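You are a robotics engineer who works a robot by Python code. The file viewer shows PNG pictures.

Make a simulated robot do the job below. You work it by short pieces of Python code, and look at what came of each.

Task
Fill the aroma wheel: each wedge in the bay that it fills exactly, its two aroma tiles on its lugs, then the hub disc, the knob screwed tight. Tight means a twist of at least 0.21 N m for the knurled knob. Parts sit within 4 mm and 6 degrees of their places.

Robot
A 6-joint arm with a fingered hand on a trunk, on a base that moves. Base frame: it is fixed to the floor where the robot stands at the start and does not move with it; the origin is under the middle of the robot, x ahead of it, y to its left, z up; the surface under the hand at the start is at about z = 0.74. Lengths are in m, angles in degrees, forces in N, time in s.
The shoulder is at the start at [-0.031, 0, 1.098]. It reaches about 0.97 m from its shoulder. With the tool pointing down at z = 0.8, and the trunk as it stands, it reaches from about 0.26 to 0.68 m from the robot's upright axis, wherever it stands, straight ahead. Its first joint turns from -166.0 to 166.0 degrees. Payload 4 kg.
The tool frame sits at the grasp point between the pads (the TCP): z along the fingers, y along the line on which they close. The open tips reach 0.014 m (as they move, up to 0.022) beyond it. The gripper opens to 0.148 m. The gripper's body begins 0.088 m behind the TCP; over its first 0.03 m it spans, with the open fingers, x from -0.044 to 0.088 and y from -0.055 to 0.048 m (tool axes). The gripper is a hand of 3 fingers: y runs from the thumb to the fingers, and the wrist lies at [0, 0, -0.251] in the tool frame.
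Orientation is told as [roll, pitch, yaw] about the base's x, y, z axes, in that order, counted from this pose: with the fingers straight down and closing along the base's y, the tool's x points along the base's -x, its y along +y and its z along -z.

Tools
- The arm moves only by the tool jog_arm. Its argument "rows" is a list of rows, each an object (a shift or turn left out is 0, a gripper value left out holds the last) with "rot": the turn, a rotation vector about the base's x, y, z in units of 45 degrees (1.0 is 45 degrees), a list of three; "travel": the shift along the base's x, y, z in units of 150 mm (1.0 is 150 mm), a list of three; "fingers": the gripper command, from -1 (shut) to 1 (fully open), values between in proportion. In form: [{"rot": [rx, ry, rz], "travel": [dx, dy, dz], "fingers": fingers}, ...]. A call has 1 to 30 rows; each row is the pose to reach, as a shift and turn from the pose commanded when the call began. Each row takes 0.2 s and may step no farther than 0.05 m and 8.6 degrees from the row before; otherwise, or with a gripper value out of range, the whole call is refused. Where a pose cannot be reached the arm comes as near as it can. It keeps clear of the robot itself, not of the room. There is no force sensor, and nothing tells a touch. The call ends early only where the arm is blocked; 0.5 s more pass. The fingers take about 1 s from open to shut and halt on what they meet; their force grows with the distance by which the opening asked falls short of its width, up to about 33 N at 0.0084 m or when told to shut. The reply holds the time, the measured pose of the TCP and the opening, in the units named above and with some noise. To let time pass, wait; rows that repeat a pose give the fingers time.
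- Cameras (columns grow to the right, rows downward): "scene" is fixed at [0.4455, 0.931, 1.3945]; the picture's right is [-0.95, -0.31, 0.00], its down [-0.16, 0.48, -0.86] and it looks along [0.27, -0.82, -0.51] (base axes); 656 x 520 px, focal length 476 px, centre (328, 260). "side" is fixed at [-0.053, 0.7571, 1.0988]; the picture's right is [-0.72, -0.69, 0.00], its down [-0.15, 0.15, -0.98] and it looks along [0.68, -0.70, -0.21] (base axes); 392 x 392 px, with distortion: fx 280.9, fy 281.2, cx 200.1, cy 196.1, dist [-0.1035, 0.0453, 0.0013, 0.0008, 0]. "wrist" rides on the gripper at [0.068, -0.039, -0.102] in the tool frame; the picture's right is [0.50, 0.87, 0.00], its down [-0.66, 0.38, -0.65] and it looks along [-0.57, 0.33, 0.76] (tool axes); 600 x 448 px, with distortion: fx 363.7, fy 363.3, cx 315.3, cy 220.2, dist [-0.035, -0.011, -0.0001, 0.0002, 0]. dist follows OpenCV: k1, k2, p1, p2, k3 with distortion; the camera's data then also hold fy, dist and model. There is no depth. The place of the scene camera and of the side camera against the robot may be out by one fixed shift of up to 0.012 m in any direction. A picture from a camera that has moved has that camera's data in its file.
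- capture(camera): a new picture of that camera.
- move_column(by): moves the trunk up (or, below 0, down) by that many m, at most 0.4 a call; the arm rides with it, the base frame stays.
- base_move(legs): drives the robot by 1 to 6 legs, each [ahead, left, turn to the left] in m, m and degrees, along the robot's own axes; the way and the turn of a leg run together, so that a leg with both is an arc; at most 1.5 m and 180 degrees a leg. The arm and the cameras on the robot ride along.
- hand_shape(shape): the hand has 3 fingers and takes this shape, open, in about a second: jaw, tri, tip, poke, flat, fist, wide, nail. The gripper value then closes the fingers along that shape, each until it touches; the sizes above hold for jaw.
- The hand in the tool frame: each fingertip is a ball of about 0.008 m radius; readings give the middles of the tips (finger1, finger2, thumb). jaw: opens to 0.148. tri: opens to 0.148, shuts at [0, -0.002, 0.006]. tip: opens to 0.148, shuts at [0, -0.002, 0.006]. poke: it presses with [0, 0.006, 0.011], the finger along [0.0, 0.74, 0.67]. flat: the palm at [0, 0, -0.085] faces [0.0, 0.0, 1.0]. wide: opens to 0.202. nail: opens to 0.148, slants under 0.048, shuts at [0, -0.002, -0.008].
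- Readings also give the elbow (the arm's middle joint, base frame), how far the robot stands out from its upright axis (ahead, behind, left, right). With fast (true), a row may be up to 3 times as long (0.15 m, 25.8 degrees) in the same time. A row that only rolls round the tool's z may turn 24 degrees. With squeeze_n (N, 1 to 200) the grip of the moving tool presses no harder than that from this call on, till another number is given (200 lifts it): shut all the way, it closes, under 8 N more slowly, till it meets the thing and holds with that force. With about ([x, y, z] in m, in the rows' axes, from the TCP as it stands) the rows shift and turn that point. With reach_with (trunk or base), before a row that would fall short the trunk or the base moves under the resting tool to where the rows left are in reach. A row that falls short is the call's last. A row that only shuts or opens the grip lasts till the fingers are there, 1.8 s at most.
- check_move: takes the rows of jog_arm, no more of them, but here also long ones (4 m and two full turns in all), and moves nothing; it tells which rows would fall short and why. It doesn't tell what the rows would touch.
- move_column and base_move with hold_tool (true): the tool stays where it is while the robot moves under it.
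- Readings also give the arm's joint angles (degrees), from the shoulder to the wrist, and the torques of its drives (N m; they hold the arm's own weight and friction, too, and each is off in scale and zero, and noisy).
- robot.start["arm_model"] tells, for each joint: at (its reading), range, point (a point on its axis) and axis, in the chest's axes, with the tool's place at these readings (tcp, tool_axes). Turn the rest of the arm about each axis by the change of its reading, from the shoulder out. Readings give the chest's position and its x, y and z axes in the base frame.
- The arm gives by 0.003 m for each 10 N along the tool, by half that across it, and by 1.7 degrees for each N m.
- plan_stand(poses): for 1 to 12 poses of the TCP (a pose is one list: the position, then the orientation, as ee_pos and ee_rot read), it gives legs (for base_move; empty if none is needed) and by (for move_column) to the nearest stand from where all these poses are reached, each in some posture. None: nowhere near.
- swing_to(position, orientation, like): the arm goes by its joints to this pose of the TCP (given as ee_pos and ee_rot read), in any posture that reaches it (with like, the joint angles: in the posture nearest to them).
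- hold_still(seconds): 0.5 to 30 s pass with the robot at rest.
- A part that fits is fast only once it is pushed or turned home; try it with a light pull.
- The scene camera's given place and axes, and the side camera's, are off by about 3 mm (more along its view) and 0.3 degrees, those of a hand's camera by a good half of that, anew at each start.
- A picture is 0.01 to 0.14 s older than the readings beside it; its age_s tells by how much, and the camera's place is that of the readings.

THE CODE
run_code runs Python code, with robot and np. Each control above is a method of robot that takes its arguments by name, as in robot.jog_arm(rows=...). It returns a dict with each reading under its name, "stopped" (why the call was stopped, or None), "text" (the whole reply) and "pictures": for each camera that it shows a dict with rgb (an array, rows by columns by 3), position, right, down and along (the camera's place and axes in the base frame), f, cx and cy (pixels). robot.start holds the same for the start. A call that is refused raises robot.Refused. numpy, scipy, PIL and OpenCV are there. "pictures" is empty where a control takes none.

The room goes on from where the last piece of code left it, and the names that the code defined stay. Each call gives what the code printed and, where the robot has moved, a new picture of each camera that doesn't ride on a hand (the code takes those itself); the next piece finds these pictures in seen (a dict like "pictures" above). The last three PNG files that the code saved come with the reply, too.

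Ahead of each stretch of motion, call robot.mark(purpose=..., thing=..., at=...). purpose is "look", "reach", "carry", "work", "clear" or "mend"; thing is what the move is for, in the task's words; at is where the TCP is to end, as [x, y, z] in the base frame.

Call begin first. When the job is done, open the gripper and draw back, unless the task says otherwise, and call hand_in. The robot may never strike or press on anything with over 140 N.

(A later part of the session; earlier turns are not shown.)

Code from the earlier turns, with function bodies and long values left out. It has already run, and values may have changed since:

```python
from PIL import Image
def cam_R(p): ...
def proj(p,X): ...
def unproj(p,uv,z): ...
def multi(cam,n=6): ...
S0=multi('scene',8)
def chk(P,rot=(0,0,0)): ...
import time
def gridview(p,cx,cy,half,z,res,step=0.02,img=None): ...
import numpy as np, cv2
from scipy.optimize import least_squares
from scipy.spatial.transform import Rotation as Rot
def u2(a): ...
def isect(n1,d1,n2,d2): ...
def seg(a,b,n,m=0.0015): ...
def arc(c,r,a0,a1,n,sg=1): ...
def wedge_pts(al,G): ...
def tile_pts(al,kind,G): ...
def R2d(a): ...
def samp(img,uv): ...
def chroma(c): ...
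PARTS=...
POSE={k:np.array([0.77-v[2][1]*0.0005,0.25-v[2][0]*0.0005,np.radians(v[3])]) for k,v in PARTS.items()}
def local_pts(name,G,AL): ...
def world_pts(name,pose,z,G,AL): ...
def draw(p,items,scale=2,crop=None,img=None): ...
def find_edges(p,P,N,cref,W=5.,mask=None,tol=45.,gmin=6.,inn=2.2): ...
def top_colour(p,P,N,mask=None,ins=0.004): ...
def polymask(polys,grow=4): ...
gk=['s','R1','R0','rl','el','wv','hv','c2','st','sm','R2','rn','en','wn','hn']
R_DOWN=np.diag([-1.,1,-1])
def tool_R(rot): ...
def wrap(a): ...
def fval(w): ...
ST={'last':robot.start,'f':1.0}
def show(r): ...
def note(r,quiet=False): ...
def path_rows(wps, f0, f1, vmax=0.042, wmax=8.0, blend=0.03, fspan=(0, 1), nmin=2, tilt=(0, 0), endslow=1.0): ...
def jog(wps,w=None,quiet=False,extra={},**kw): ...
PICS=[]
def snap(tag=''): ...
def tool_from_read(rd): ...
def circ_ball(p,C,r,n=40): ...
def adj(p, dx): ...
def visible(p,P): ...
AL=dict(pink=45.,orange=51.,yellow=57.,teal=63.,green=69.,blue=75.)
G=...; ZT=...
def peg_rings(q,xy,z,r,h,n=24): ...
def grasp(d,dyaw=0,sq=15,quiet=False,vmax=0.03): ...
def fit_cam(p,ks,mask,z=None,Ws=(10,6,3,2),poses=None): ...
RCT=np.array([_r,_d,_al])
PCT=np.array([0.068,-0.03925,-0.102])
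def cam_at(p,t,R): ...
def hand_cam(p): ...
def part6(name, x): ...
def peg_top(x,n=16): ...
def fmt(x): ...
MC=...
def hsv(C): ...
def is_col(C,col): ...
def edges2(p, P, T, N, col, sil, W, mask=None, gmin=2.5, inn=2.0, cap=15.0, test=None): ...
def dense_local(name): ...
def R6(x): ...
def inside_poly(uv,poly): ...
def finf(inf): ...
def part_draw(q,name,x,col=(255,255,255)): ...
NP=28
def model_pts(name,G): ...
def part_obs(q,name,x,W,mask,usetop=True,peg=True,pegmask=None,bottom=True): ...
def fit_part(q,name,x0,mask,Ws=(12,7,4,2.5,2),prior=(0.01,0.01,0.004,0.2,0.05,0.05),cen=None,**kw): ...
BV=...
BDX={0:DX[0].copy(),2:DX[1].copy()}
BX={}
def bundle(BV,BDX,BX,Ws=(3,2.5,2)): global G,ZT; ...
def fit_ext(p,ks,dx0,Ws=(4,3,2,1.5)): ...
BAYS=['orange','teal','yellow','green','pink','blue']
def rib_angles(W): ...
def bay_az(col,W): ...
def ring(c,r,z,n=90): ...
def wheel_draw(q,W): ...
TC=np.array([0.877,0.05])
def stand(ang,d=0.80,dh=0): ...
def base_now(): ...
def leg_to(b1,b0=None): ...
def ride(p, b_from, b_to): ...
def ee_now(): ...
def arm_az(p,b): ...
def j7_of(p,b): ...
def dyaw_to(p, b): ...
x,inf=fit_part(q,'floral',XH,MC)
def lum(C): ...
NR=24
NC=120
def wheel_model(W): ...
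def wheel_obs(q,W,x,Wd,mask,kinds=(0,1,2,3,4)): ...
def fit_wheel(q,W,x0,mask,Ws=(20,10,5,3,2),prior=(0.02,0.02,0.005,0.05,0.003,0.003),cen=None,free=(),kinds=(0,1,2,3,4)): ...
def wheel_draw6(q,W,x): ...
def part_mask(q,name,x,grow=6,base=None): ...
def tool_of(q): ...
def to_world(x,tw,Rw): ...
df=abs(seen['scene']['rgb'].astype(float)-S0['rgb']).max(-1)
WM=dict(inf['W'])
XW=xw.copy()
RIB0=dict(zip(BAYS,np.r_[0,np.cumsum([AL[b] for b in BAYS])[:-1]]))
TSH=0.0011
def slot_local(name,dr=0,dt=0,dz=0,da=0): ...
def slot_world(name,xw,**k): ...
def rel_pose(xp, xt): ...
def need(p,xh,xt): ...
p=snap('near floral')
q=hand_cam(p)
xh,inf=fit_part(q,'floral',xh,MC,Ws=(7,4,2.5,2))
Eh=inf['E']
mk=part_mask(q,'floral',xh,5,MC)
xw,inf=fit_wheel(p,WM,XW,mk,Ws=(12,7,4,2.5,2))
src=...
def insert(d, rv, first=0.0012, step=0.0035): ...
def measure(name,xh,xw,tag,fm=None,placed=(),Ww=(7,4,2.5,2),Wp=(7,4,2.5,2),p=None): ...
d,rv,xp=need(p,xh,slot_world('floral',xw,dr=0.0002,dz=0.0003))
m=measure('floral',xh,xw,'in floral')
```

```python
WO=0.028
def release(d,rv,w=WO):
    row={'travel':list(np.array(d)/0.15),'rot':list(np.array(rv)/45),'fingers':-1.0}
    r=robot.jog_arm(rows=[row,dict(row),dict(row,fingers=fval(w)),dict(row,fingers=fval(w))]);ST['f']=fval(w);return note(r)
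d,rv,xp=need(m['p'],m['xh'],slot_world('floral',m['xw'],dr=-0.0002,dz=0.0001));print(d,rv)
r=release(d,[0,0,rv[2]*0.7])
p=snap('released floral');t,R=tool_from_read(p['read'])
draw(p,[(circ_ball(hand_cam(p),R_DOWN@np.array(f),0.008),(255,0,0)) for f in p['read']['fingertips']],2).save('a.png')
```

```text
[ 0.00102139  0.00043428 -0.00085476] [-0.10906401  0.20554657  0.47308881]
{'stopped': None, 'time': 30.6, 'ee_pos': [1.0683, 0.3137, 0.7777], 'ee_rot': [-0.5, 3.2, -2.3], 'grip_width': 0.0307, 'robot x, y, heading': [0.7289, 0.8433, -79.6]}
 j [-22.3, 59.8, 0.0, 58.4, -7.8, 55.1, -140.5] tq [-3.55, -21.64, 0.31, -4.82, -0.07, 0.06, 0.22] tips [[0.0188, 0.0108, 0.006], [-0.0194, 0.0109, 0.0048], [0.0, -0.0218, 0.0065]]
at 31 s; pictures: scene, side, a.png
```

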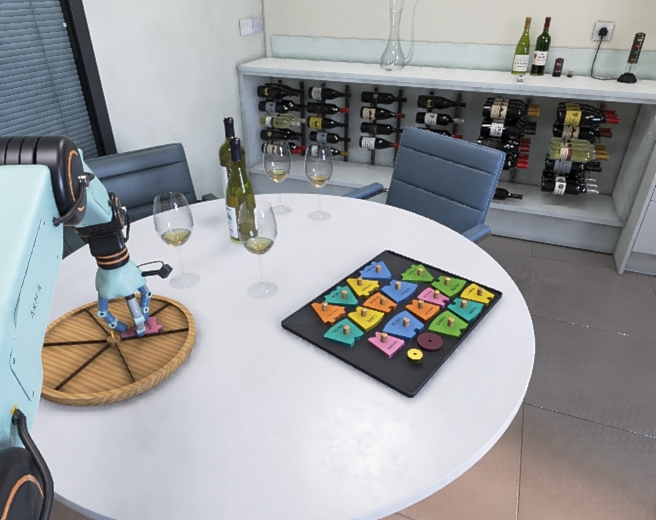

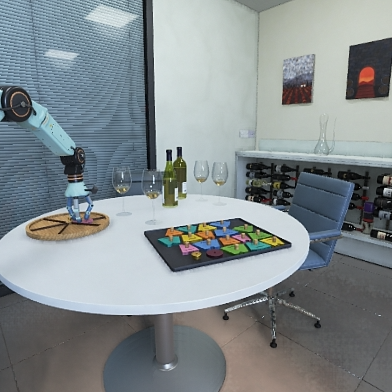

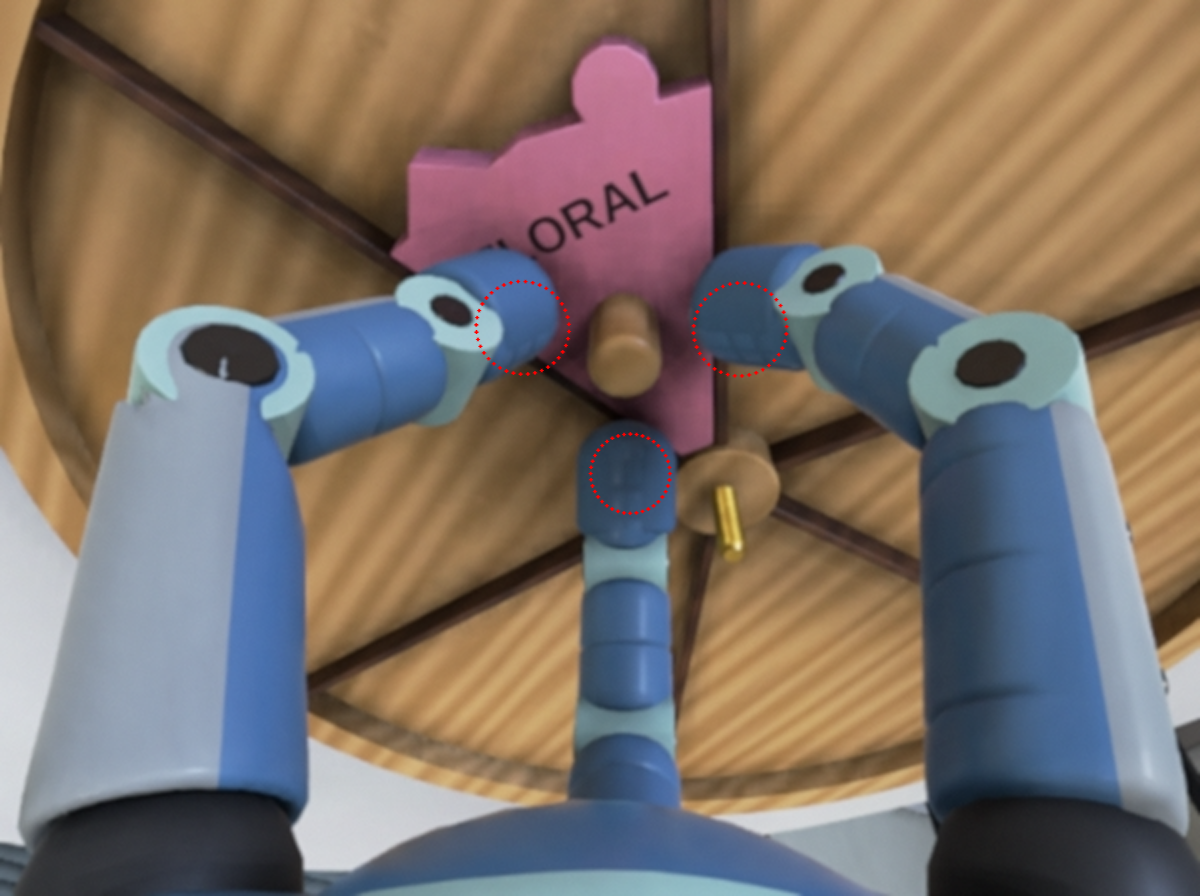

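```python
MO=polymask([[(197,142),(225,128),(255,123),(272,135),(280,158),(270,180),(240,195),(222,214),(195,212),(146,232),(155,400),(155,448),(0,448),(10,410),(58,203),(68,168),(100,152),(140,157),(197,150)],
[(345,152),(358,127),(410,121),(440,127),(445,138),(495,157),(530,157),(545,200),(600,420),(600,448),(463,448),(460,225),(408,196),(395,185),(358,180)],
[(288,225),(300,210),(325,210),(339,228),(340,400),(283,400)],[(150,448),(230,410),(310,398),(400,412),(465,448)]],6)
m=measure('floral',m['xh'],m['xw'],'released floral',fm=MO,p=PICS[-1]);XW=m['xw'].copy()
p=PICS[-1];xw=XW
# hub and stud
it=[]
for rr,z,col in ((0.013,0.001,(255,0,0)),(0.0025,0.001,(0,0,255)),(0.0025,0.023,(0,0,255)),(0.013,WM['df'],(0,255,0))): it.append((proj(p,ring([0,0],rr,z,24)@R6(xw).T+xw[:3]),col))
draw(p,it,10,(320,200,410,295)).save('a.png')
q=adj(PICS[3],BDX[3]);draw(q,part_draw(q,'mineral',np.r_[POSE['mineral'][:2],ZT,POSE['mineral'][2],0,0]),6,(400,0,600,130)).save('b.png')
src=r'''
GLASS=[np.array([0.89,0.065]),np.array([1.095,0.087])]
HOFF=np.array([-0.0006,-0.0015]);HZ=-0.0200;ZH=0.845
def glass_clear(p):
    cam=np.array(p[:2])+0.085*u2(np.radians(p[3]+210))
    return min(min(np.linalg.norm(np.array(p[:2])-g)-0.07,np.linalg.norm(cam-g)-0.028)-0.044 for g in GLASS)
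def finger_clear(xy,yaw,obst,rb=0.022):
    c=1
    for a in (150,30,270):
        u=u2(np.radians(a+yaw))
        for o,ro,ext in obst:
            s=np.clip((o-xy)@u,0.010,rb+ext);c=min(c,np.linalg.norm(o-xy-s*u)-0.011-ro)
    return c
def shoulder_dist(xy,b): return np.linalg.norm(np.array(xy[:2])-(b[:2]-0.031*u2(np.radians(b[2]))))
def ang_of(b): return np.degrees(np.arctan2(b[1]-TC[1],b[0]-TC[0]))%360
DST=0.77;REACH=0.672
def stand_for(xy,a0):
    for a in sorted(np.arange(85,185,0.5),key=lambda a:abs(a-a0)):
        if shoulder_dist(xy,stand(a,DST))<=REACH: return a
def plan(name,placed,b0,e0):
    pk=POSE[name];sl=slot_world(name,XW);a0=ang_of(b0)
    aT=a0 if shoulder_dist(pk,b0)<=REACH+0.008 else stand_for(pk[:2],a0);bT=b0 if aT==a0 else stand(aT,DST)
    aW=aT if shoulder_dist(sl,bT)<=REACH+0.008 else stand_for(sl[:2],aT);bW=bT if aW==aT else stand(aW,DST)
    ob=[(slot_world(k,XW)[:2],0.006,0.004) for k in placed]+[(XW[:2],0.0025,0.013)]
    obT=[(POSE[k][:2],0.006,0.004) for k in PARTS if k not in placed and k!=name]
    j0=j7_of(e0,b0);best=None
    for yaw in np.arange(-180,180,3.):
        P1=np.r_[pk[:2],ZH,yaw];y2=wrap(yaw+np.degrees(sl[3]-pk[2]));P2=np.r_[sl[:2],ZH,y2]
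        j1=j7_of(P1,bT);j2=j7_of(P2,bW)
        if max(abs(j1),abs(j2))>155: continue
        t1=abs(j1-j0-wrap(arm_az(P1,bT)-bT[2]-arm_az(e0,b0)+b0[2]));t2=abs(j2-j1-wrap(arm_az(P2,bW)-bW[2]-arm_az(P1,bT)+bT[2]))
        fc=min(finger_clear(sl[:2],y2,ob),finger_clear(pk[:2],yaw,obT));gc=min(glass_clear(P1),glass_clear(P2))
        cost=max(t1,50)+0.1*t1+max(t2,50)+12000*max(0,0.014-fc)+6000*max(0,0.06-gc)
        if best is None or cost<best['cost']: best=dict(name=name,cost=cost,bT=bT,bW=bW,aT=aT,aW=aW,yaw=yaw,y2=y2,j1=j1,j2=j2,t1=t1,t2=t2,fc=fc,gc=gc,P1=P1,P2=P2)
    return best
def pl_str(b): return '%-8s T %.0f W %.0f yaw %.0f->%.0f j7 %.0f->%.0f turns %.0f %.0f fingers %.1f glass %.0f'%(b['name'],b['aT'],b['aW'],b['yaw'],b['y2'],b['j1'],b['j2'],b['t1'],b['t2'],b['fc']*1000,b['gc']*1000)
'''
open('mot.py','a').write(src); exec(src)
PLACED={'floral':m['rel'].copy()}
import itertools
def simulate(order,placed,b,e,show=False):
    placed=list(placed);c=0
    for k in order:
        pl=plan(k,placed,b,e);c+=pl['cost']+3*(abs(pl['aT']-ang_of(b))+abs(pl['aW']-pl['aT']));placed.append(k);b=pl['bW'];e=pl['P2']
        if show: print(pl_str(pl))
    return c,b,e
t0=time.time()
res_=sorted((simulate(o,PLACED,base_now(),ee_now())[0],o) for o in itertools.permutations(['stone','herbal','citrus','mineral','orchard']))
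print(time.time()-t0,res_[:3],res_[-1]);simulate(res_[0][1],PLACED,base_now(),ee_now(),True)
```

```text
released floral | hand xyz [ -3.38  -3.61 -18.51] yaw 236.51 tilt [ 0.83 -2.77] n 57 inl 57 med 0.13 sd [0.05 0.04 0.1 ] [0.07 0.18 0.23]
  wheel xyz [1093.62  352.45  758.58] yaw 332.23 tilt [-0.07  0.15] n 161 inl 158 med 0.10 sd [0.05 0.04 0.05] [0.02 0.03 0.02]
  in slot (r,t,z,yaw,tilts) [ 0.47 -0.32  1.13 -0.49 -0.38  0.13]
67.64795517921448 [(np.float64(1756.9592887810334), ('stone', 'citrus', 'herbal', 'orchard', 'mineral')), (np.float64(1758.202757775252), ('citrus', 'stone', 'herbal', 'orchard', 'mineral')), (np.float64(1761.9352816647709), ('citrus', 'orchard', 'herbal', 'stone', 'mineral'))] (np.float64(2001.451493572017), ('herbal', 'mineral', 'stone', 'citrus', 'orchard'))
stone    T 122 W 105 yaw 0->-161 j7 -155->28 turns 19 144 fingers 25.6 glass 68
citrus   T 149 W 118 yaw -117->-161 j7 -15->40 turns 0 12 fingers 27.2 glass 124
herbal   T 137 W 111 yaw -141->-65 j7 -0->-60 turns 0 102 fingers 10.9 glass 92
orchard  T 147 W 117 yaw -21->178 j7 -127->56 turns 8 131 fingers 12.1 glass 158
mineral  T 156 W 103 yaw -141->175 j7 11->46 turns 2 9 fingers 12.5 glass 107
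at 31 s; pictures: a.png, b.png
```

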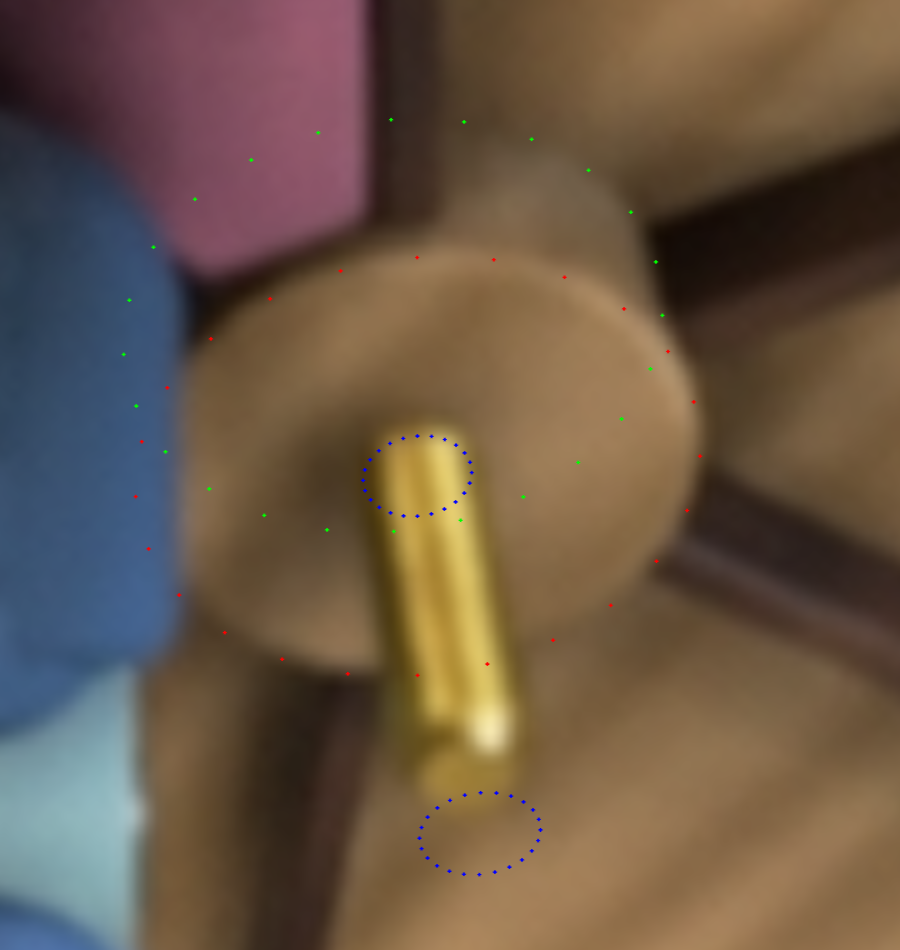

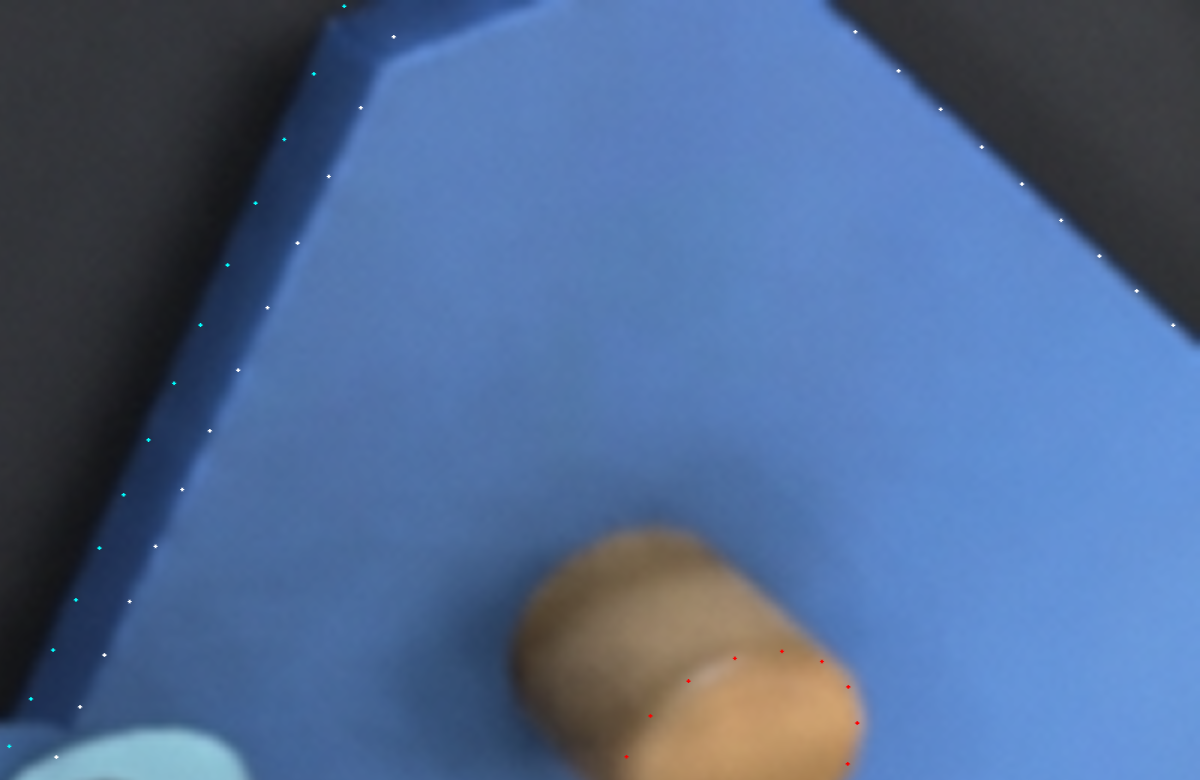

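```python
gk2=gk+['c0','ch','th','pr','ph','pw','pt','eb']
G['R0']=0.003;G['c0']=0.0115
bundle(BV,BDX,BX,Ws=(3,2));print({k:round(float(v)*1000,2) for k,v in G.items()})
m=measure('floral',m['xh'],m['xw'],'released floral',fm=MO,p=m['p']);XW=m['xw'].copy();PLACED={'floral':m['rel'].copy()}
src=r'''
def tilt_now():
    z=-tool_R(ST['last']['ee_rot'])[:,2];a=np.cross([0,0,1.],z);return np.degrees(a[:2])
def path_clear(e,wps,**kw):
    rows=path_rows(wps,0,0,**kw)
    return min(glass_clear(np.r_[e[:3]+0.15*np.array(r['travel']),e[3]+45*r['rot'][2]]) for r in rows)
def arc_clear(pre,b0,b1):
    L=np.array(leg_to(b1,b0));c=1;dm=9
    for u in np.linspace(0,1,12):
        th=np.radians(L[2]*u)+1e-9;V=np.array([[np.sin(th),-(1-np.cos(th))],[1-np.cos(th),np.sin(th)]])/th
        b=np.r_[b0[:2]+R2d(np.radians(b0[2]))@V@(L[:2]*u),b0[2]+L[2]*u];c=min(c,glass_clear(ride(pre,b0,b)));dm=min(dm,np.linalg.norm(b[:2]-TC))
    return c,dm
def transit(P,b1,w=None,rise=0.03,tilt_to=(0,0),dry=False):
    b0=base_now();e=ee_now();mv=np.linalg.norm(b1[:2]-b0[:2])>0.02
    pre=ride(P,b1,b0) if mv else np.array(P,float);dy,j=dyaw_to(pre,b0);d=pre[:3]-e[:3]
    assert abs(j)<168,j
    mid=(e[:2]+pre[:2])/2;out=(mid-GLASS[0])/np.linalg.norm(mid-GLASS[0])
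    for bow in (0,0.03,0.06,0.09,0.12):
        wps=[[0,0,rise,0],[d[0]*0.15,d[1]*0.15,d[2],dy*0.15]]+([[*(d[:2]*0.55+out*bow),d[2],dy*0.55]] if bow else [])+[[*d,dy]]
        c=path_clear(e,wps,blend=0.025 if not bow else 0.06)
        if c>min(0.06,glass_clear(e)-0.005,glass_clear(pre)-0.005): break
    ac=arc_clear(pre,b0,b1) if mv else (1,1)
    print('transit d',np.round(d,3),'turn %.0f j7 %.0f bow %.2f glass %.3f arc %s'%(dy,j,bow,c,np.round(ac,3)))
    assert c>0.035 and ac[0]>0.035 and ac[1]>0.75
    tl=R2d(-np.radians(dy+(wrap(b1[2]-b0[2]) if mv else 0)))@np.array(tilt_to,float)-tilt_now()
    f1=ST['f'] if w is None else fval(w)
    rows=path_rows(wps,ST['f'],f1,blend=0.025 if not bow else 0.06,vmax=0.045,wmax=8.2,fspan=(0.2,0.8))
    # tilt in the hand's own axes; keep the rotation vector continuous beyond half a turn
    n=len(rows)
    for i,r in enumerate(rows):
        a=r['rot'][2]*45;u=min(1,(i+1)/(0.8*n));Q=Rot.from_rotvec([0,0,a],degrees=True)*Rot.from_rotvec([tl[0]*u,tl[1]*u,0],degrees=True);rv=Q.as_rotvec(degrees=True)
        if abs(a)>90 and rv[2]*a<0: rv=rv-rv/np.linalg.norm(rv)*360
        r['rot']=[float(v) for v in rv/45]
    if dry: return rows
    assert len(rows)<=30,len(rows)
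    r=note(robot.jog_arm(rows=rows),True);ST['f']=f1
    assert r['stopped'] is None,r['text']
    if mv:
        r=note(robot.base_move(legs=[leg_to(b1)]),True)
        print('base',r['robot x, y, heading'],'for',np.round(b1,3),[l for l in r['text'].split('\n') if 'cut' in l or 'bump' in l],r['stopped'])
    show(r);return r
def locate(name,p,fm=None,Ws=(20,12,7,4,2.5,2)):
    x0=np.r_[POSE[name][:2],ZT,POSE[name][2],0,0]
    x,inf=fit_part(p,name,x0,MO if fm is None else fm,Ws=Ws,prior=(0.01,0.01,0.003,0.05,0.003,0.003),pegmask=MO if fm is None else fm)
    tw,Rw=tool_of(p);yaw=np.arctan2(Rw[1,0],Rw[0,0])
    d=x[:3]-np.r_[R2d(yaw)@HOFF,HZ]-tw
    print('found',name,fmt(x),finf(inf),'| off',np.round((x[:3]-x0[:3])*1000,1),'| move',np.round(d*1000,1))
    return x,d,inf
'''
open('mot.py','a').write(src); exec(src)
pl=plan('stone',PLACED,base_now(),ee_now());print(pl_str(pl))
P1=pl['P1'].copy();P1[2]=0.83
robot.mark(purpose='reach',thing='STONE FRUIT wedge',at=[*map(float,POSE['stone'][:2]),0.771])
r=transit(P1,pl['bT'])
p=snap('hover stone');x,d,inf=locate('stone',p)
draw(p,part_draw(p,'stone',x)+[(inf['E'],(0,255,0))],2).save('a.png')
```

```text
0.06065169488264793 1561 0.7514489066240146
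0.0586709773055657 1567 0.7513639773430436
{'s': 2.23, 'R1': 88.04, 'c1': 0.3, 'R0': -1.11, 'c0': 15.65, 'rl': 6.75, 'el': 3.0, 'wv': 9.87, 'hv': 8.91, 'c2': -0.77, 'st': 1.79, 'sm': 0.07, 'R2': 148.54, 'rn': 7.43, 'en': 2.28, 'wn': 10.4, 'hn': 9.09, 'pw': 49.95, 'pt': 112.75, 'ch': 0.03, 'th': 9.03, 'pr': 6.12, 'ph': 16.22, 'eb': 340.61}
released floral | hand xyz [ -3.37  -3.61 -18.56] yaw 236.50 tilt [ 0.79 -2.73] n 58 inl 58 med 0.13 sd [0.05 0.04 0.11] [0.07 0.19 0.24]
  wheel xyz [1093.61  352.45  758.59] yaw 332.23 tilt [-0.07  0.15] n 161 inl 158 med 0.10 sd [0.05 0.04 0.05] [0.02 0.03 0.02]
  in slot (r,t,z,yaw,tilts) [ 0.44 -0.3   1.02 -0.49 -0.39  0.07]
stone    T 122 W 105 yaw 0->-161 j7 -155->28 turns 19 144 fingers 25.7 glass 68
transit d [-0.33  -0.112  0.052] turn -19 j7 -151 bow 0.00 glass 0.066 arc [0.068 0.77 ]
base [0.4769, 0.7035, -58.2] for [  0.475   0.707 -58.5  ] [] None
{'stopped': None, 'time': 36.8, 'ee_pos': [0.7155, 0.1119, 0.829], 'ee_rot': [-0.1, 0.3, 0.2], 'grip_width': 0.0288, 'robot x, y, heading': [0.4769, 0.7035, -58.2]}
 j [9.2, 55.4, 0.0, 57.2, 1.3, 58.7, -158.2] tq [-1.09, -23.25, 0.08, -6.0, -0.15, -0.05, 0.27] tips [[0.0188, 0.0108, 0.006], [-0.0189, 0.0112, 0.0052], [0.0, -0.0218, 0.0065]]
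found stone xyz [716.1  114.34 745.7 ] yaw 158.99 tilt [0.08 0.06] n 30 inl 28 med 0.26 sd [0.25 0.41 0.92] [0.22 0.2  0.19] | off [ 1.9  2.7 -5.7] | move [  1.5   3.9 -64.9]
at 37 s; pictures: scene, side, a.png
```

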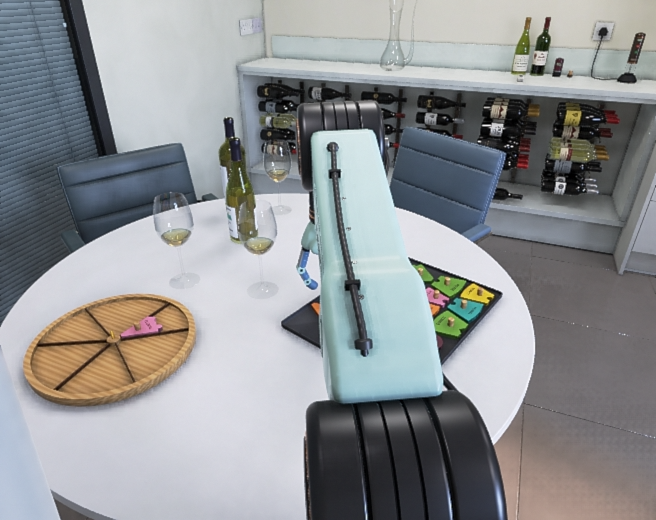

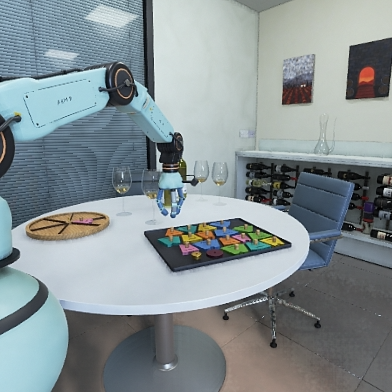

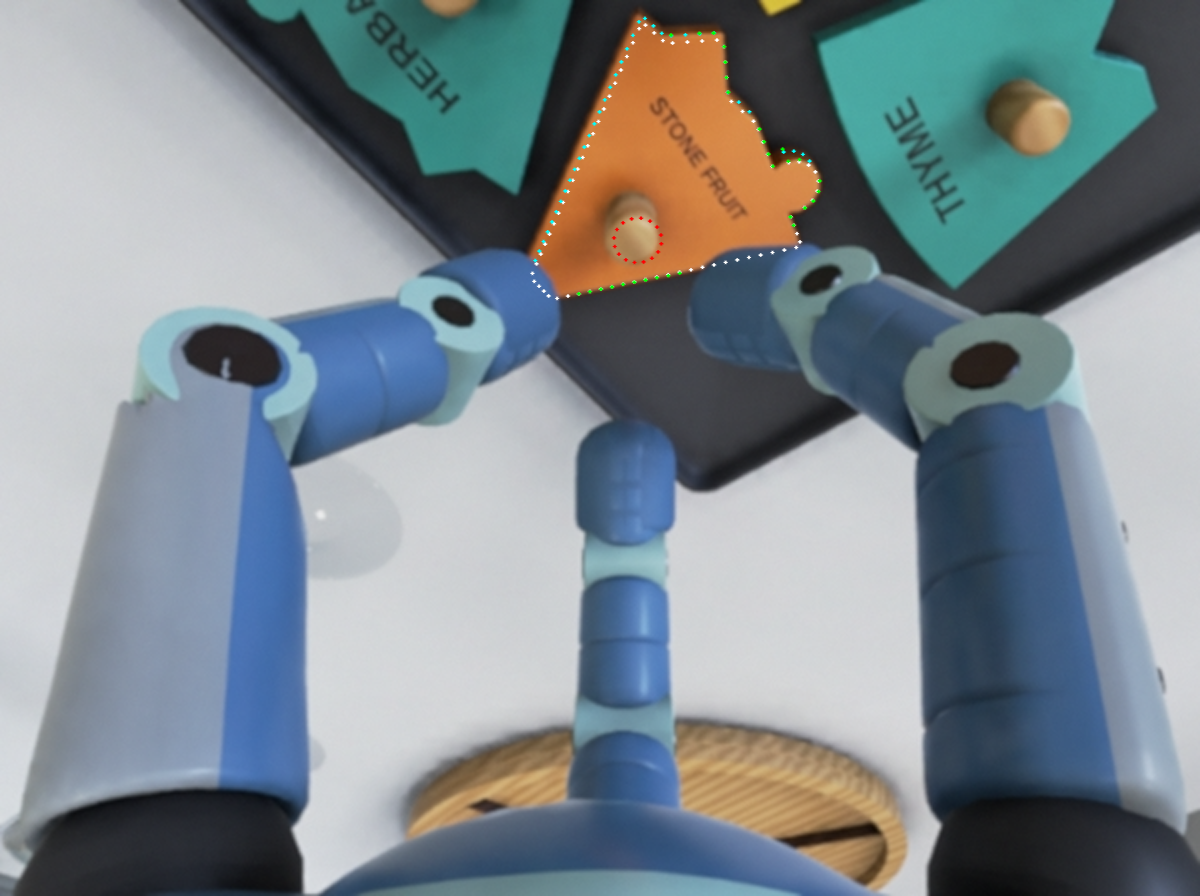

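```python
src=r'''
def part_obs(q,name,x,W,mask,usetop=True,peg=True,pegmask=None,flat=False):
    col=PARTS[name][0];L,Nl,U,n=model_pts(name,G);R=R6(x);A=L@R.T+x[:3];N=Nl@R.T;T=np.cross(R[:,2],N)
    P=A[:n];Pb=A[2*n:3*n];Pp=A[3*n:];I=np.arange(n)
    ut=proj(q,P);ub=proj(q,Pb);face=((q['position']-P)*N).sum(1)>0
    tp=proj(q,P+1e-4*T)-ut;tp/=np.linalg.norm(tp,axis=1,keepdims=True);d=ub-ut;wall=abs(tp[:,0]*d[:,1]-tp[:,1]*d[:,0])
    out=[]
    if flat:
        def test(a,b): return is_col(a,col)&(hsv(a)[2]>0.28)&((lum(b)<0.8*lum(a))|~is_col(b,col))
        E,m,ok,con,g=edges2(q,P,T,N,col,None,W,mask,test=test,gmin=4,cap=25)
        out.append(((I+n*face)[ok],E[ok],m[ok],con[ok],np.where(face,np.where(con>0.7,0.8,0.4),1.0)[ok]))
    else:
        sel=~face|((wall>4.0)&usetop)
        E,m,ok,con,g=edges2(q,P,T,N,col,~face,W,mask);ok&=sel
        ok&=~face|(np.linalg.norm(E-ut,axis=1)<wall*0.5)
        out.append(((I+n*face)[ok],E[ok],m[ok],con[ok],np.where(face,0.6,1.0)[ok]))
        sel=face&((inside_poly(ub,ut)<-1.0)|(wall<1.5))
        E,m,ok,con,g=edges2(q,Pb,T,N,col,np.ones(n,bool),W,mask,inn=1.5);ok&=sel&((wall>4)|(con>0.5)|(wall<1.5)|(not usetop))
        out.append(((I+2*n)[ok],E[ok],m[ok],con[ok],np.where(wall>4,0.6,0.35)[ok]))
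    if peg:
        Np=U@R.T;v=q['position']-Pp;v[:,2]=0;v/=np.linalg.norm(v,axis=1,keepdims=True)
        E,m,ok,con,g=edges2(q,Pp,np.cross(R[:,2],Np),Np,'wood',np.ones(NP,bool),W,pegmask);ok&=(v*Np).sum(1)<-0.15
        out.append(((np.arange(NP)+3*n)[ok],E[ok],m[ok],con[ok],np.full(ok.sum(),0.7)))
    return [np.concatenate(a) for a in zip(*out)]
def tray_x(k): return np.r_[POSE[k][:2],ZT,POSE[k][2],0,0]
def fit_tray(p,ks,mask,Ws=(16,10,6,3,2)):
    # the tray's parts as one rigid flat set; gives the camera's correction
    dx=np.zeros(6);LL={k:model_pts(k,G)[0]@R6(tray_x(k)).T+tray_x(k)[:3] for k in ks}
    ks=[k for k in ks if visible(p,LL[k]).sum()>30]
    for Wd in Ws:
        q=adj(p,dx);ob=[]
        for k in ks:
            I,E,m,con,w=part_obs(q,k,tray_x(k),Wd,mask,peg=False,flat=True);ob.append((LL[k][I],E,m,con,w))
        P,E,m,con,w=[np.concatenate(a) for a in zip(*ob)]
        s=least_squares(lambda x:np.r_[(((proj(adj(p,x),P)-E)*m).sum(1)+G['eb']*con)*w,x/np.array([5e-3,5e-3,3e-3,0.003,0.003,0.01])*0.3],dx,loss='soft_l1' if Wd>3 else 'cauchy',f_scale=0.4,x_scale=[1e-3]*3+[3e-3]*3);dx=s.x
    return dx,np.median(abs(s.fun)),len(P)
def locate(name,p,fm=None):
    fm=MO if fm is None else fm;p.setdefault('_f',p['rgb'].astype(np.float32))
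    dx,med,n=fit_tray(p,[k for k in PARTS if k not in PLACED],fm);q=adj(p,dx);x0=tray_x(name)
    x,inf=fit_part(q,name,x0,fm,Ws=(8,4,2.5,2),prior=(0.005,0.005,0.0003,0.05,0.001,0.001),pegmask=fm,flat=True)
    tw,Rw=tool_of(q);yaw=np.arctan2(Rw[1,0],Rw[0,0])
    d=x[:3]-np.r_[R2d(yaw)@HOFF,HZ]-tw
    print('camera off',np.round(dx*1000,1),'med %.2f n %d'%(med,n));print('found',name,fmt(x),finf(inf),'| off',np.round((x[:3]-x0[:3])*1000,1),'| move',np.round(d*1000,1))
    it=part_draw(q,name,x)+[(inf['E'],(0,255,0))]
    for k in PARTS:
        if k not in PLACED and k!=name: it+=part_draw(q,k,tray_x(k))[:1]
    return dict(x=x,d=d,inf=inf,q=q,im=draw(q,it,2),xh=to_world(x,-Rw.T@tw,Rw.T))
'''
open('geo.py','a').write(src); exec(src)
lo=locate('stone',PICS[-1]);lo['im'].save('a.png')
```

```text
camera off [ 0.1 -0.8 -1.3  4.9 -0.   2.7] med 0.08 n 152
found stone xyz [714.16 111.64 751.38] yaw 158.41 tilt [-0.    0.01] n 56 inl 56 med 0.07 sd [0.05 0.06 0.16] [0.08 0.06 0.06] | off [-0.  0.  0.] | move [ -0.4   1.3 -58.1]
at 37 s; pictures: a.png
```

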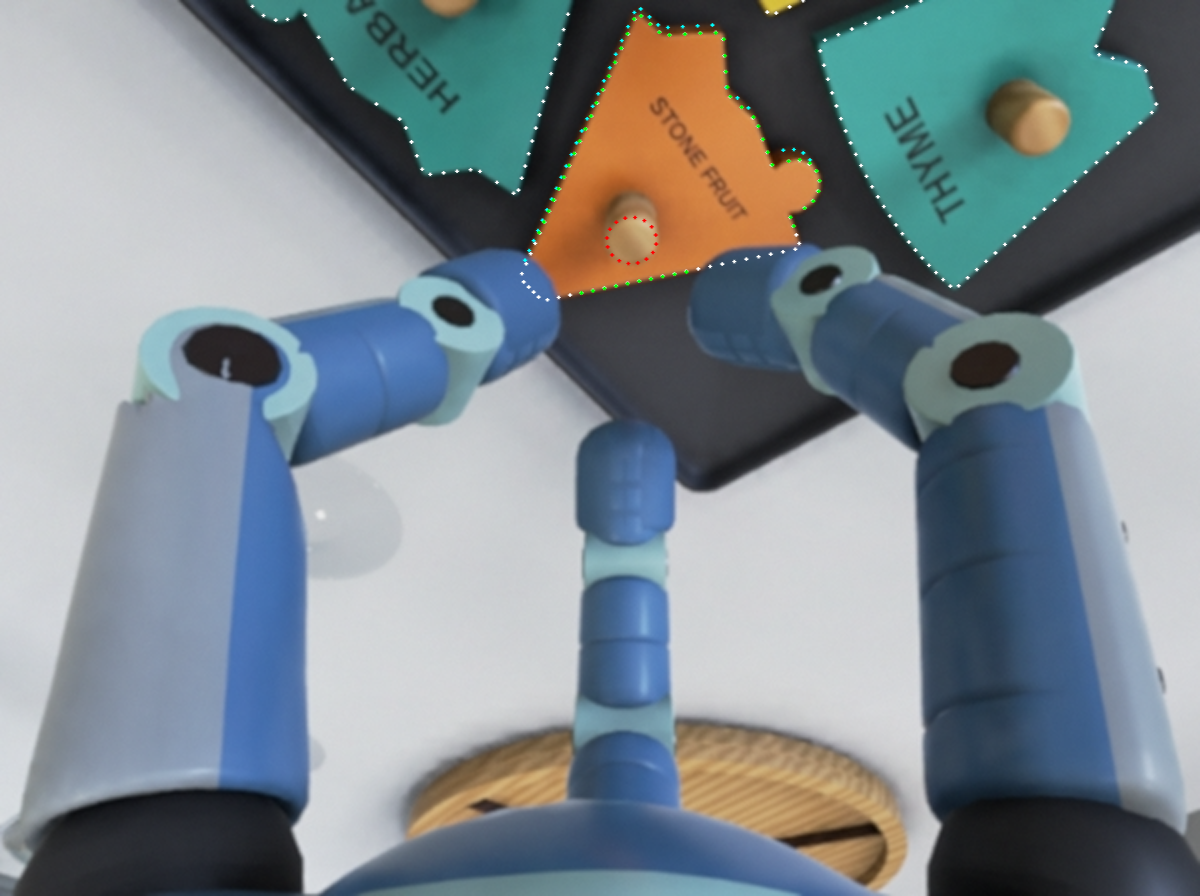

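```python
src=r'''
def grasp(lo,name,sq=15):
    d=lo['d'];tl=-tilt_now()
    rows=path_rows([[d[0]*0.9,d[1]*0.9,d[2]*0.55,0],[*d,0]],ST['f'],ST['f'],vmax=0.03,endslow=1.3,tilt=tl)
    rows.append(dict(rows[-1]));rows.append(dict(rows[-1],fingers=-1.0));rows.append(dict(rows[-1]))
    r=note(robot.jog_arm(rows=rows,squeeze_n=sq));ST['f']=-1.0
    p=snap('grasp '+name);q=hand_cam(p);x0=np.r_[HOFF,HZ,lo['xh'][3],0,0]
    xh,inf=fit_part(q,name,x0,MC,Ws=(14,8,4,2.5,2),prior=(0.01,0.01,0.003,0.2,0.01,0.01),flat=True)
    print('held',fmt(xh),finf(inf))
    return dict(p=p,xh=xh,inf=inf,im=draw(q,part_draw(q,name,xh)+[(inf['E'],(0,255,0))],2))
'''
open('mot.py','a').write(src); exec(src)
g=grasp(lo,'stone');g['im'].save('a.png')
```

```text
{'stopped': None, 'time': 39.2, 'ee_pos': [0.7153, 0.1137, 0.7709], 'ee_rot': [0.0, -0.3, 0.2], 'grip_width': 0.0105, 'robot x, y, heading': [0.4768, 0.7034, -58.1]}
 j [9.3, 60.8, 0.0, 56.3, 2.0, 54.2, -158.7] tq [-1.08, -23.6, 0.17, -5.94, -0.11, -0.06, 0.31] tips [[0.0089, 0.0048, 0.0051], [-0.0097, 0.006, 0.0056], [0.0007, -0.014, 0.0051]]
held xyz [  0.64  -2.71 -19.31] yaw 157.39 tilt [0.16 0.09] n 43 inl 42 med 0.13 sd [0.08 0.12 0.18] [0.15 0.41 0.28]
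at 39 s; pictures: scene, side, a.png
```

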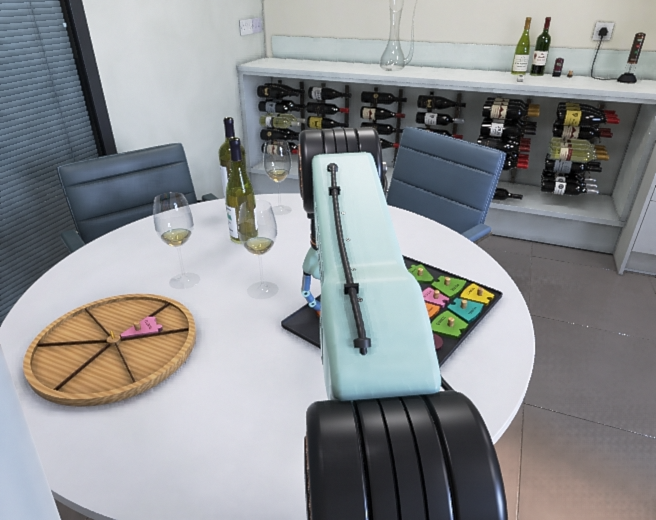

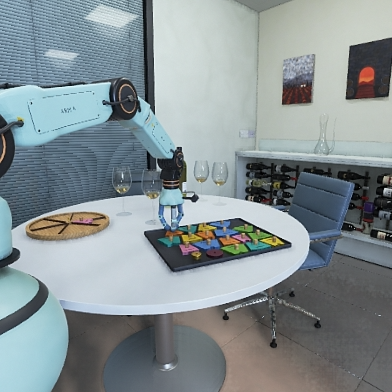

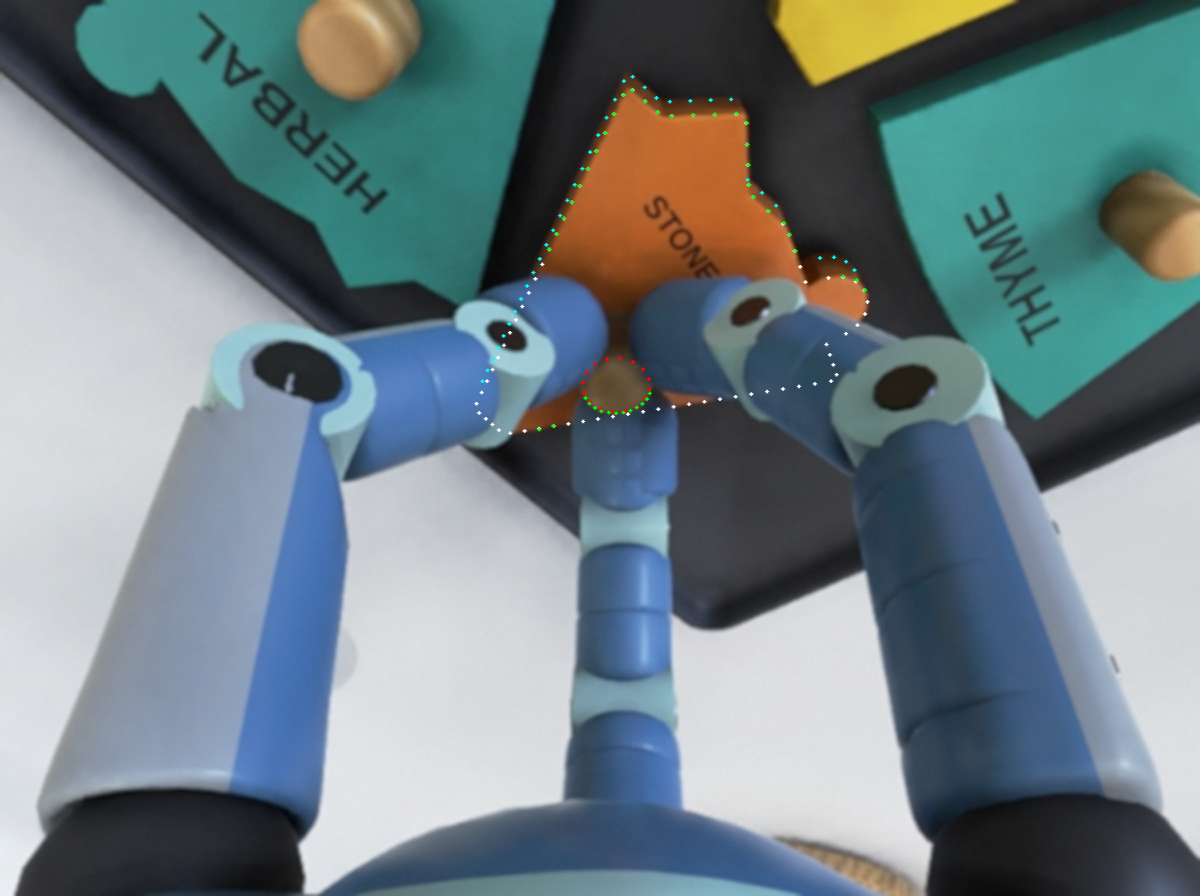

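```python
src=r'''
_L=np.array([(226,155),(245,142),(272,134),(292,140),(302,158),(295,186),(265,202),(250,222),(177,242),(178,280),(160,410),(150,448),(0,448),(18,400),(95,205),(110,180),(135,162),(175,167)],float)
_Rr=np.array([(323,158),(335,138),(380,132),(405,134),(415,150),(455,168),(495,167),(510,205),(585,400),(600,448),(463,448),(430,235),(392,210),(375,197),(335,190)],float)
def finger_mask(p,grow=5):
    tp=np.array(p['read']['fingertips']);r=np.linalg.norm(tp[:,:2],axis=1);polys=[]
    for P,rr,sg in ((_L,r[2],-1),(_Rr,r[0],1)):
        k=(rr-0.013)/0.009*np.clip((420-P[:,1])/180,0,1);polys.append(P+np.c_[sg*k*25,-k*8])
    y=190+(r[1]-0.008)/0.014*22
    polys+=[[(284,y+5),(298,y-2),(326,y-2),(338,y+5),(341,400),(281,400)],[(150,448),(230,410),(310,398),(400,412),(465,448)],[(295,145),(328,145),(330,205),(292,205)]]
    return polymask(polys,grow)
def placed_local(k):
    r=PLACED[k];return slot_local(k,dr=r[0]/1000,dt=r[1]/1000,da=r[3],dz=ZOFF)
def placed_world(k,xw): return to_world(placed_local(k),xw[:3],R6(xw))
ZOFF=0.001
def fit_scene(p,xw,mask,placed,Ws=(12,7,4,2.5,2)):
    # wheel pose, with each placed part free in the plane about its last known place
    xw=np.array(xw,float);cen=xw.copy();pr=np.array([0.02,0.02,0.005,0.05,0.003,0.003]);WL=wheel_model(WM)[0]
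    ks=[k for k in placed if visible(p,model_pts(k,G)[0]@R6(placed_world(k,xw)).T+placed_world(k,xw)[:3]).sum()>20]
    LL={k:model_pts(k,G)[0] for k in ks};B={k:placed_local(k) for k in ks};off={k:np.zeros(3) for k in ks}
    def pw(k,o,xw):
        b=B[k];loc=np.r_[b[:2]+R2d(b[3])@o[:2],b[2],b[3]+o[2],0,0];return to_world(loc,xw[:3],R6(xw))
    for Wd in Ws:
        mk=mask
        for k in ks: mk=part_mask(p,k,pw(k,off[k],xw),1,mk)
        pm=mask.copy()
        for k in ks:
            x=pw(k,off[k],xw);A=np.vstack([peg_top(x)[0],peg_top(x)[0]-[0,0,0.016]])
            if visible(p,A).all():
                h=cv2.convexHull(np.round(proj(p,A)).astype(np.int32));cv2.fillConvexPoly(pm,h,255);cv2.polylines(pm,[h],True,255,7)
        mk=cv2.bitwise_or(mk,pm)
        I,E,m,con,w=wheel_obs(p,WM,xw,Wd,mk,(0,1,2,3,4) if Wd<6 else (0,1,3,4));L0=WL[I]
        ob={k:part_obs(p,k,pw(k,off[k],xw),min(Wd,7),pm,flat=True,pegmask=mask,peg=Wd<5) for k in ks};ob={k:v for k,v in ob.items() if len(v[0])>=6};kk=list(ob)
        def f(y):
            R=R6(y);out=[(((proj(p,L0@R.T+y[:3])-E)*m).sum(1)+G['eb']*con)*w]
            for i,k in enumerate(kk):
                o=y[6+3*i:9+3*i];b=B[k];J,Ek,mk_,ck,wk=ob[k];P=LL[k][J].copy();P[:,:2]=P[:,:2]@R2d(b[3]+o[2]).T+b[:2]+R2d(b[3])@o[:2];P[:,2]+=b[2]
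                out.append((((proj(p,P@R.T+y[:3])-Ek)*mk_).sum(1)+G['eb']*ck)*wk)
            return np.concatenate(out)
        op=np.tile([0.0003,0.0003,0.005],len(kk))
        s=least_squares(lambda y:np.r_[f(y),(y[:6]-cen)/pr*0.3,y[6:]/op*0.5],np.r_[xw,np.concatenate([off[k] for k in kk]) if kk else []],loss='soft_l1' if Wd>3 else 'cauchy',f_scale=0.4,x_scale=[1e-3]*3+[0.02]*3+[1e-3,1e-3,0.02]*len(kk),max_nfev=30)
        xw=s.x[:6];off.update({k:s.x[6+3*i:9+3*i] for i,k in enumerate(kk)})
    r=f(s.x);J=s.jac;sd=np.sqrt(np.diag(np.linalg.inv(J.T@J)))*0.3
    now={k:np.r_[PLACED[k][:2]+off[k][:2]*1000,PLACED[k][3]+np.degrees(off[k][2]),len(ob[k][0])] for k in kk}
    it=wheel_draw6(p,WM,xw)
    for k in kk: it+=part_draw(p,k,pw(k,off[k],xw))[:1]
    Eall=np.vstack([E]+[ob[k][1] for k in kk])
    return xw,dict(n=len(r),nw=len(I),med=round(float(np.median(abs(r))),2),inl=int((abs(r)<0.7).sum()),E=Eall,sd=sd[:6],now=now,it=it)
def measure(name,xh,xw,tag,flat=False,Ww=(7,4,2.5,2),Wp=(7,4,2.5,2),p=None):
    p=snap(tag) if p is None else p;fm=finger_mask(p);q=hand_cam(p)
    xh,ih=fit_part(q,name,xh,fm,Ws=Wp,flat=flat);mk=part_mask(q,name,xh,4,fm)
    xw,iw=fit_scene(p,xw,mk,[k for k in PLACED if k!=name],Ws=Ww)
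    sl=slot_world(name,xw,dz=ZOFF);d,rv,xp=need(p,xh,sl);rel=rel_pose(xp,sl)
    print(tag,'| hand',fmt(xh),finf(ih));print('  wheel',fmt(xw),finf(iw),'nw',iw['nw']);print('  others',{k:[round(float(a),1) for a in v] for k,v in iw['now'].items()});print('  IN SLOT (r,t,z,yaw,tilts)',np.round(rel,2))
    im=draw(p,iw['it']+[(iw['E'],(0,255,0))]+part_draw(q,name,xh)+[(ih['E'],(0,255,0))],2)
    return dict(p=p,xh=xh,xw=xw,rel=rel,ih=ih,iw=iw,im=im,name=name)
def carry(pl,g,label):
    name=pl['name'];sl=slot_world(name,XW);xh=g['xh'];yaw=wrap(np.degrees(sl[3]-xh[3]))
    P=np.r_[sl[:2]-R2d(np.radians(yaw))@xh[:2],0.835,yaw]
    robot.mark(purpose='carry',thing=label,at=[float(P[0]),float(P[1]),0.78])
    transit(P,pl['bW'])
    return measure(name,xh,XW,'hover '+name,Ww=(14,8,4,2.5,2),Wp=(12,7,4,2.5,2))
'''
open('mot.py','a').write(src); exec(src)
m=carry(pl,g,'STONE FRUIT wedge');m['im'].save('a.png')
```

```text
transit d [0.338 0.299 0.064] turn -143 j7 23 bow 0.12 glass 0.044 arc [0.152 0.766]
base [0.6774, 0.7926, -75.2] for [  0.678   0.794 -75.   ] [] None
{'stopped': None, 'time': 46.3, 'ee_pos': [1.1451, 0.3456, 0.8371], 'ee_rot': [0.0, 0.3, -159.7], 'grip_width': 0.0104, 'robot x, y, heading': [0.6774, 0.7926, -75.2]}
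 j [-30.3, 56.9, 0.0, 55.1, -4.9, 60.5, 26.9] tq [-4.03, -23.24, 0.47, -5.9, -0.02, -0.13, 0.29] tips [[0.0091, 0.0042, 0.005], [-0.0092, 0.0051, 0.0052], [0.0007, -0.014, 0.0051]]
hover stone | hand xyz [  0.93  -2.98 -19.41] yaw 157.43 tilt [0.12 1.26] n 45 inl 42 med 0.29 sd [0.08 0.12 0.2 ] [0.14 0.41 0.5 ]
  wheel xyz [1092.03  354.93  759.87] yaw 332.41 tilt [ 0.24 -0.22] n 222 inl 220 med 0.09 sd [0.05 0.06 0.07] [0.02 0.04 0.03] nw 181
  others {'floral': [0.4, 0.6, -0.4, 41.0]}
  IN SLOT (r,t,z,yaw,tilts) [ 4.900e-01 -3.120e+00  5.671e+01 -2.000e-02  3.700e-01 -1.140e+00]
at 46 s; pictures: scene, side, a.png
```

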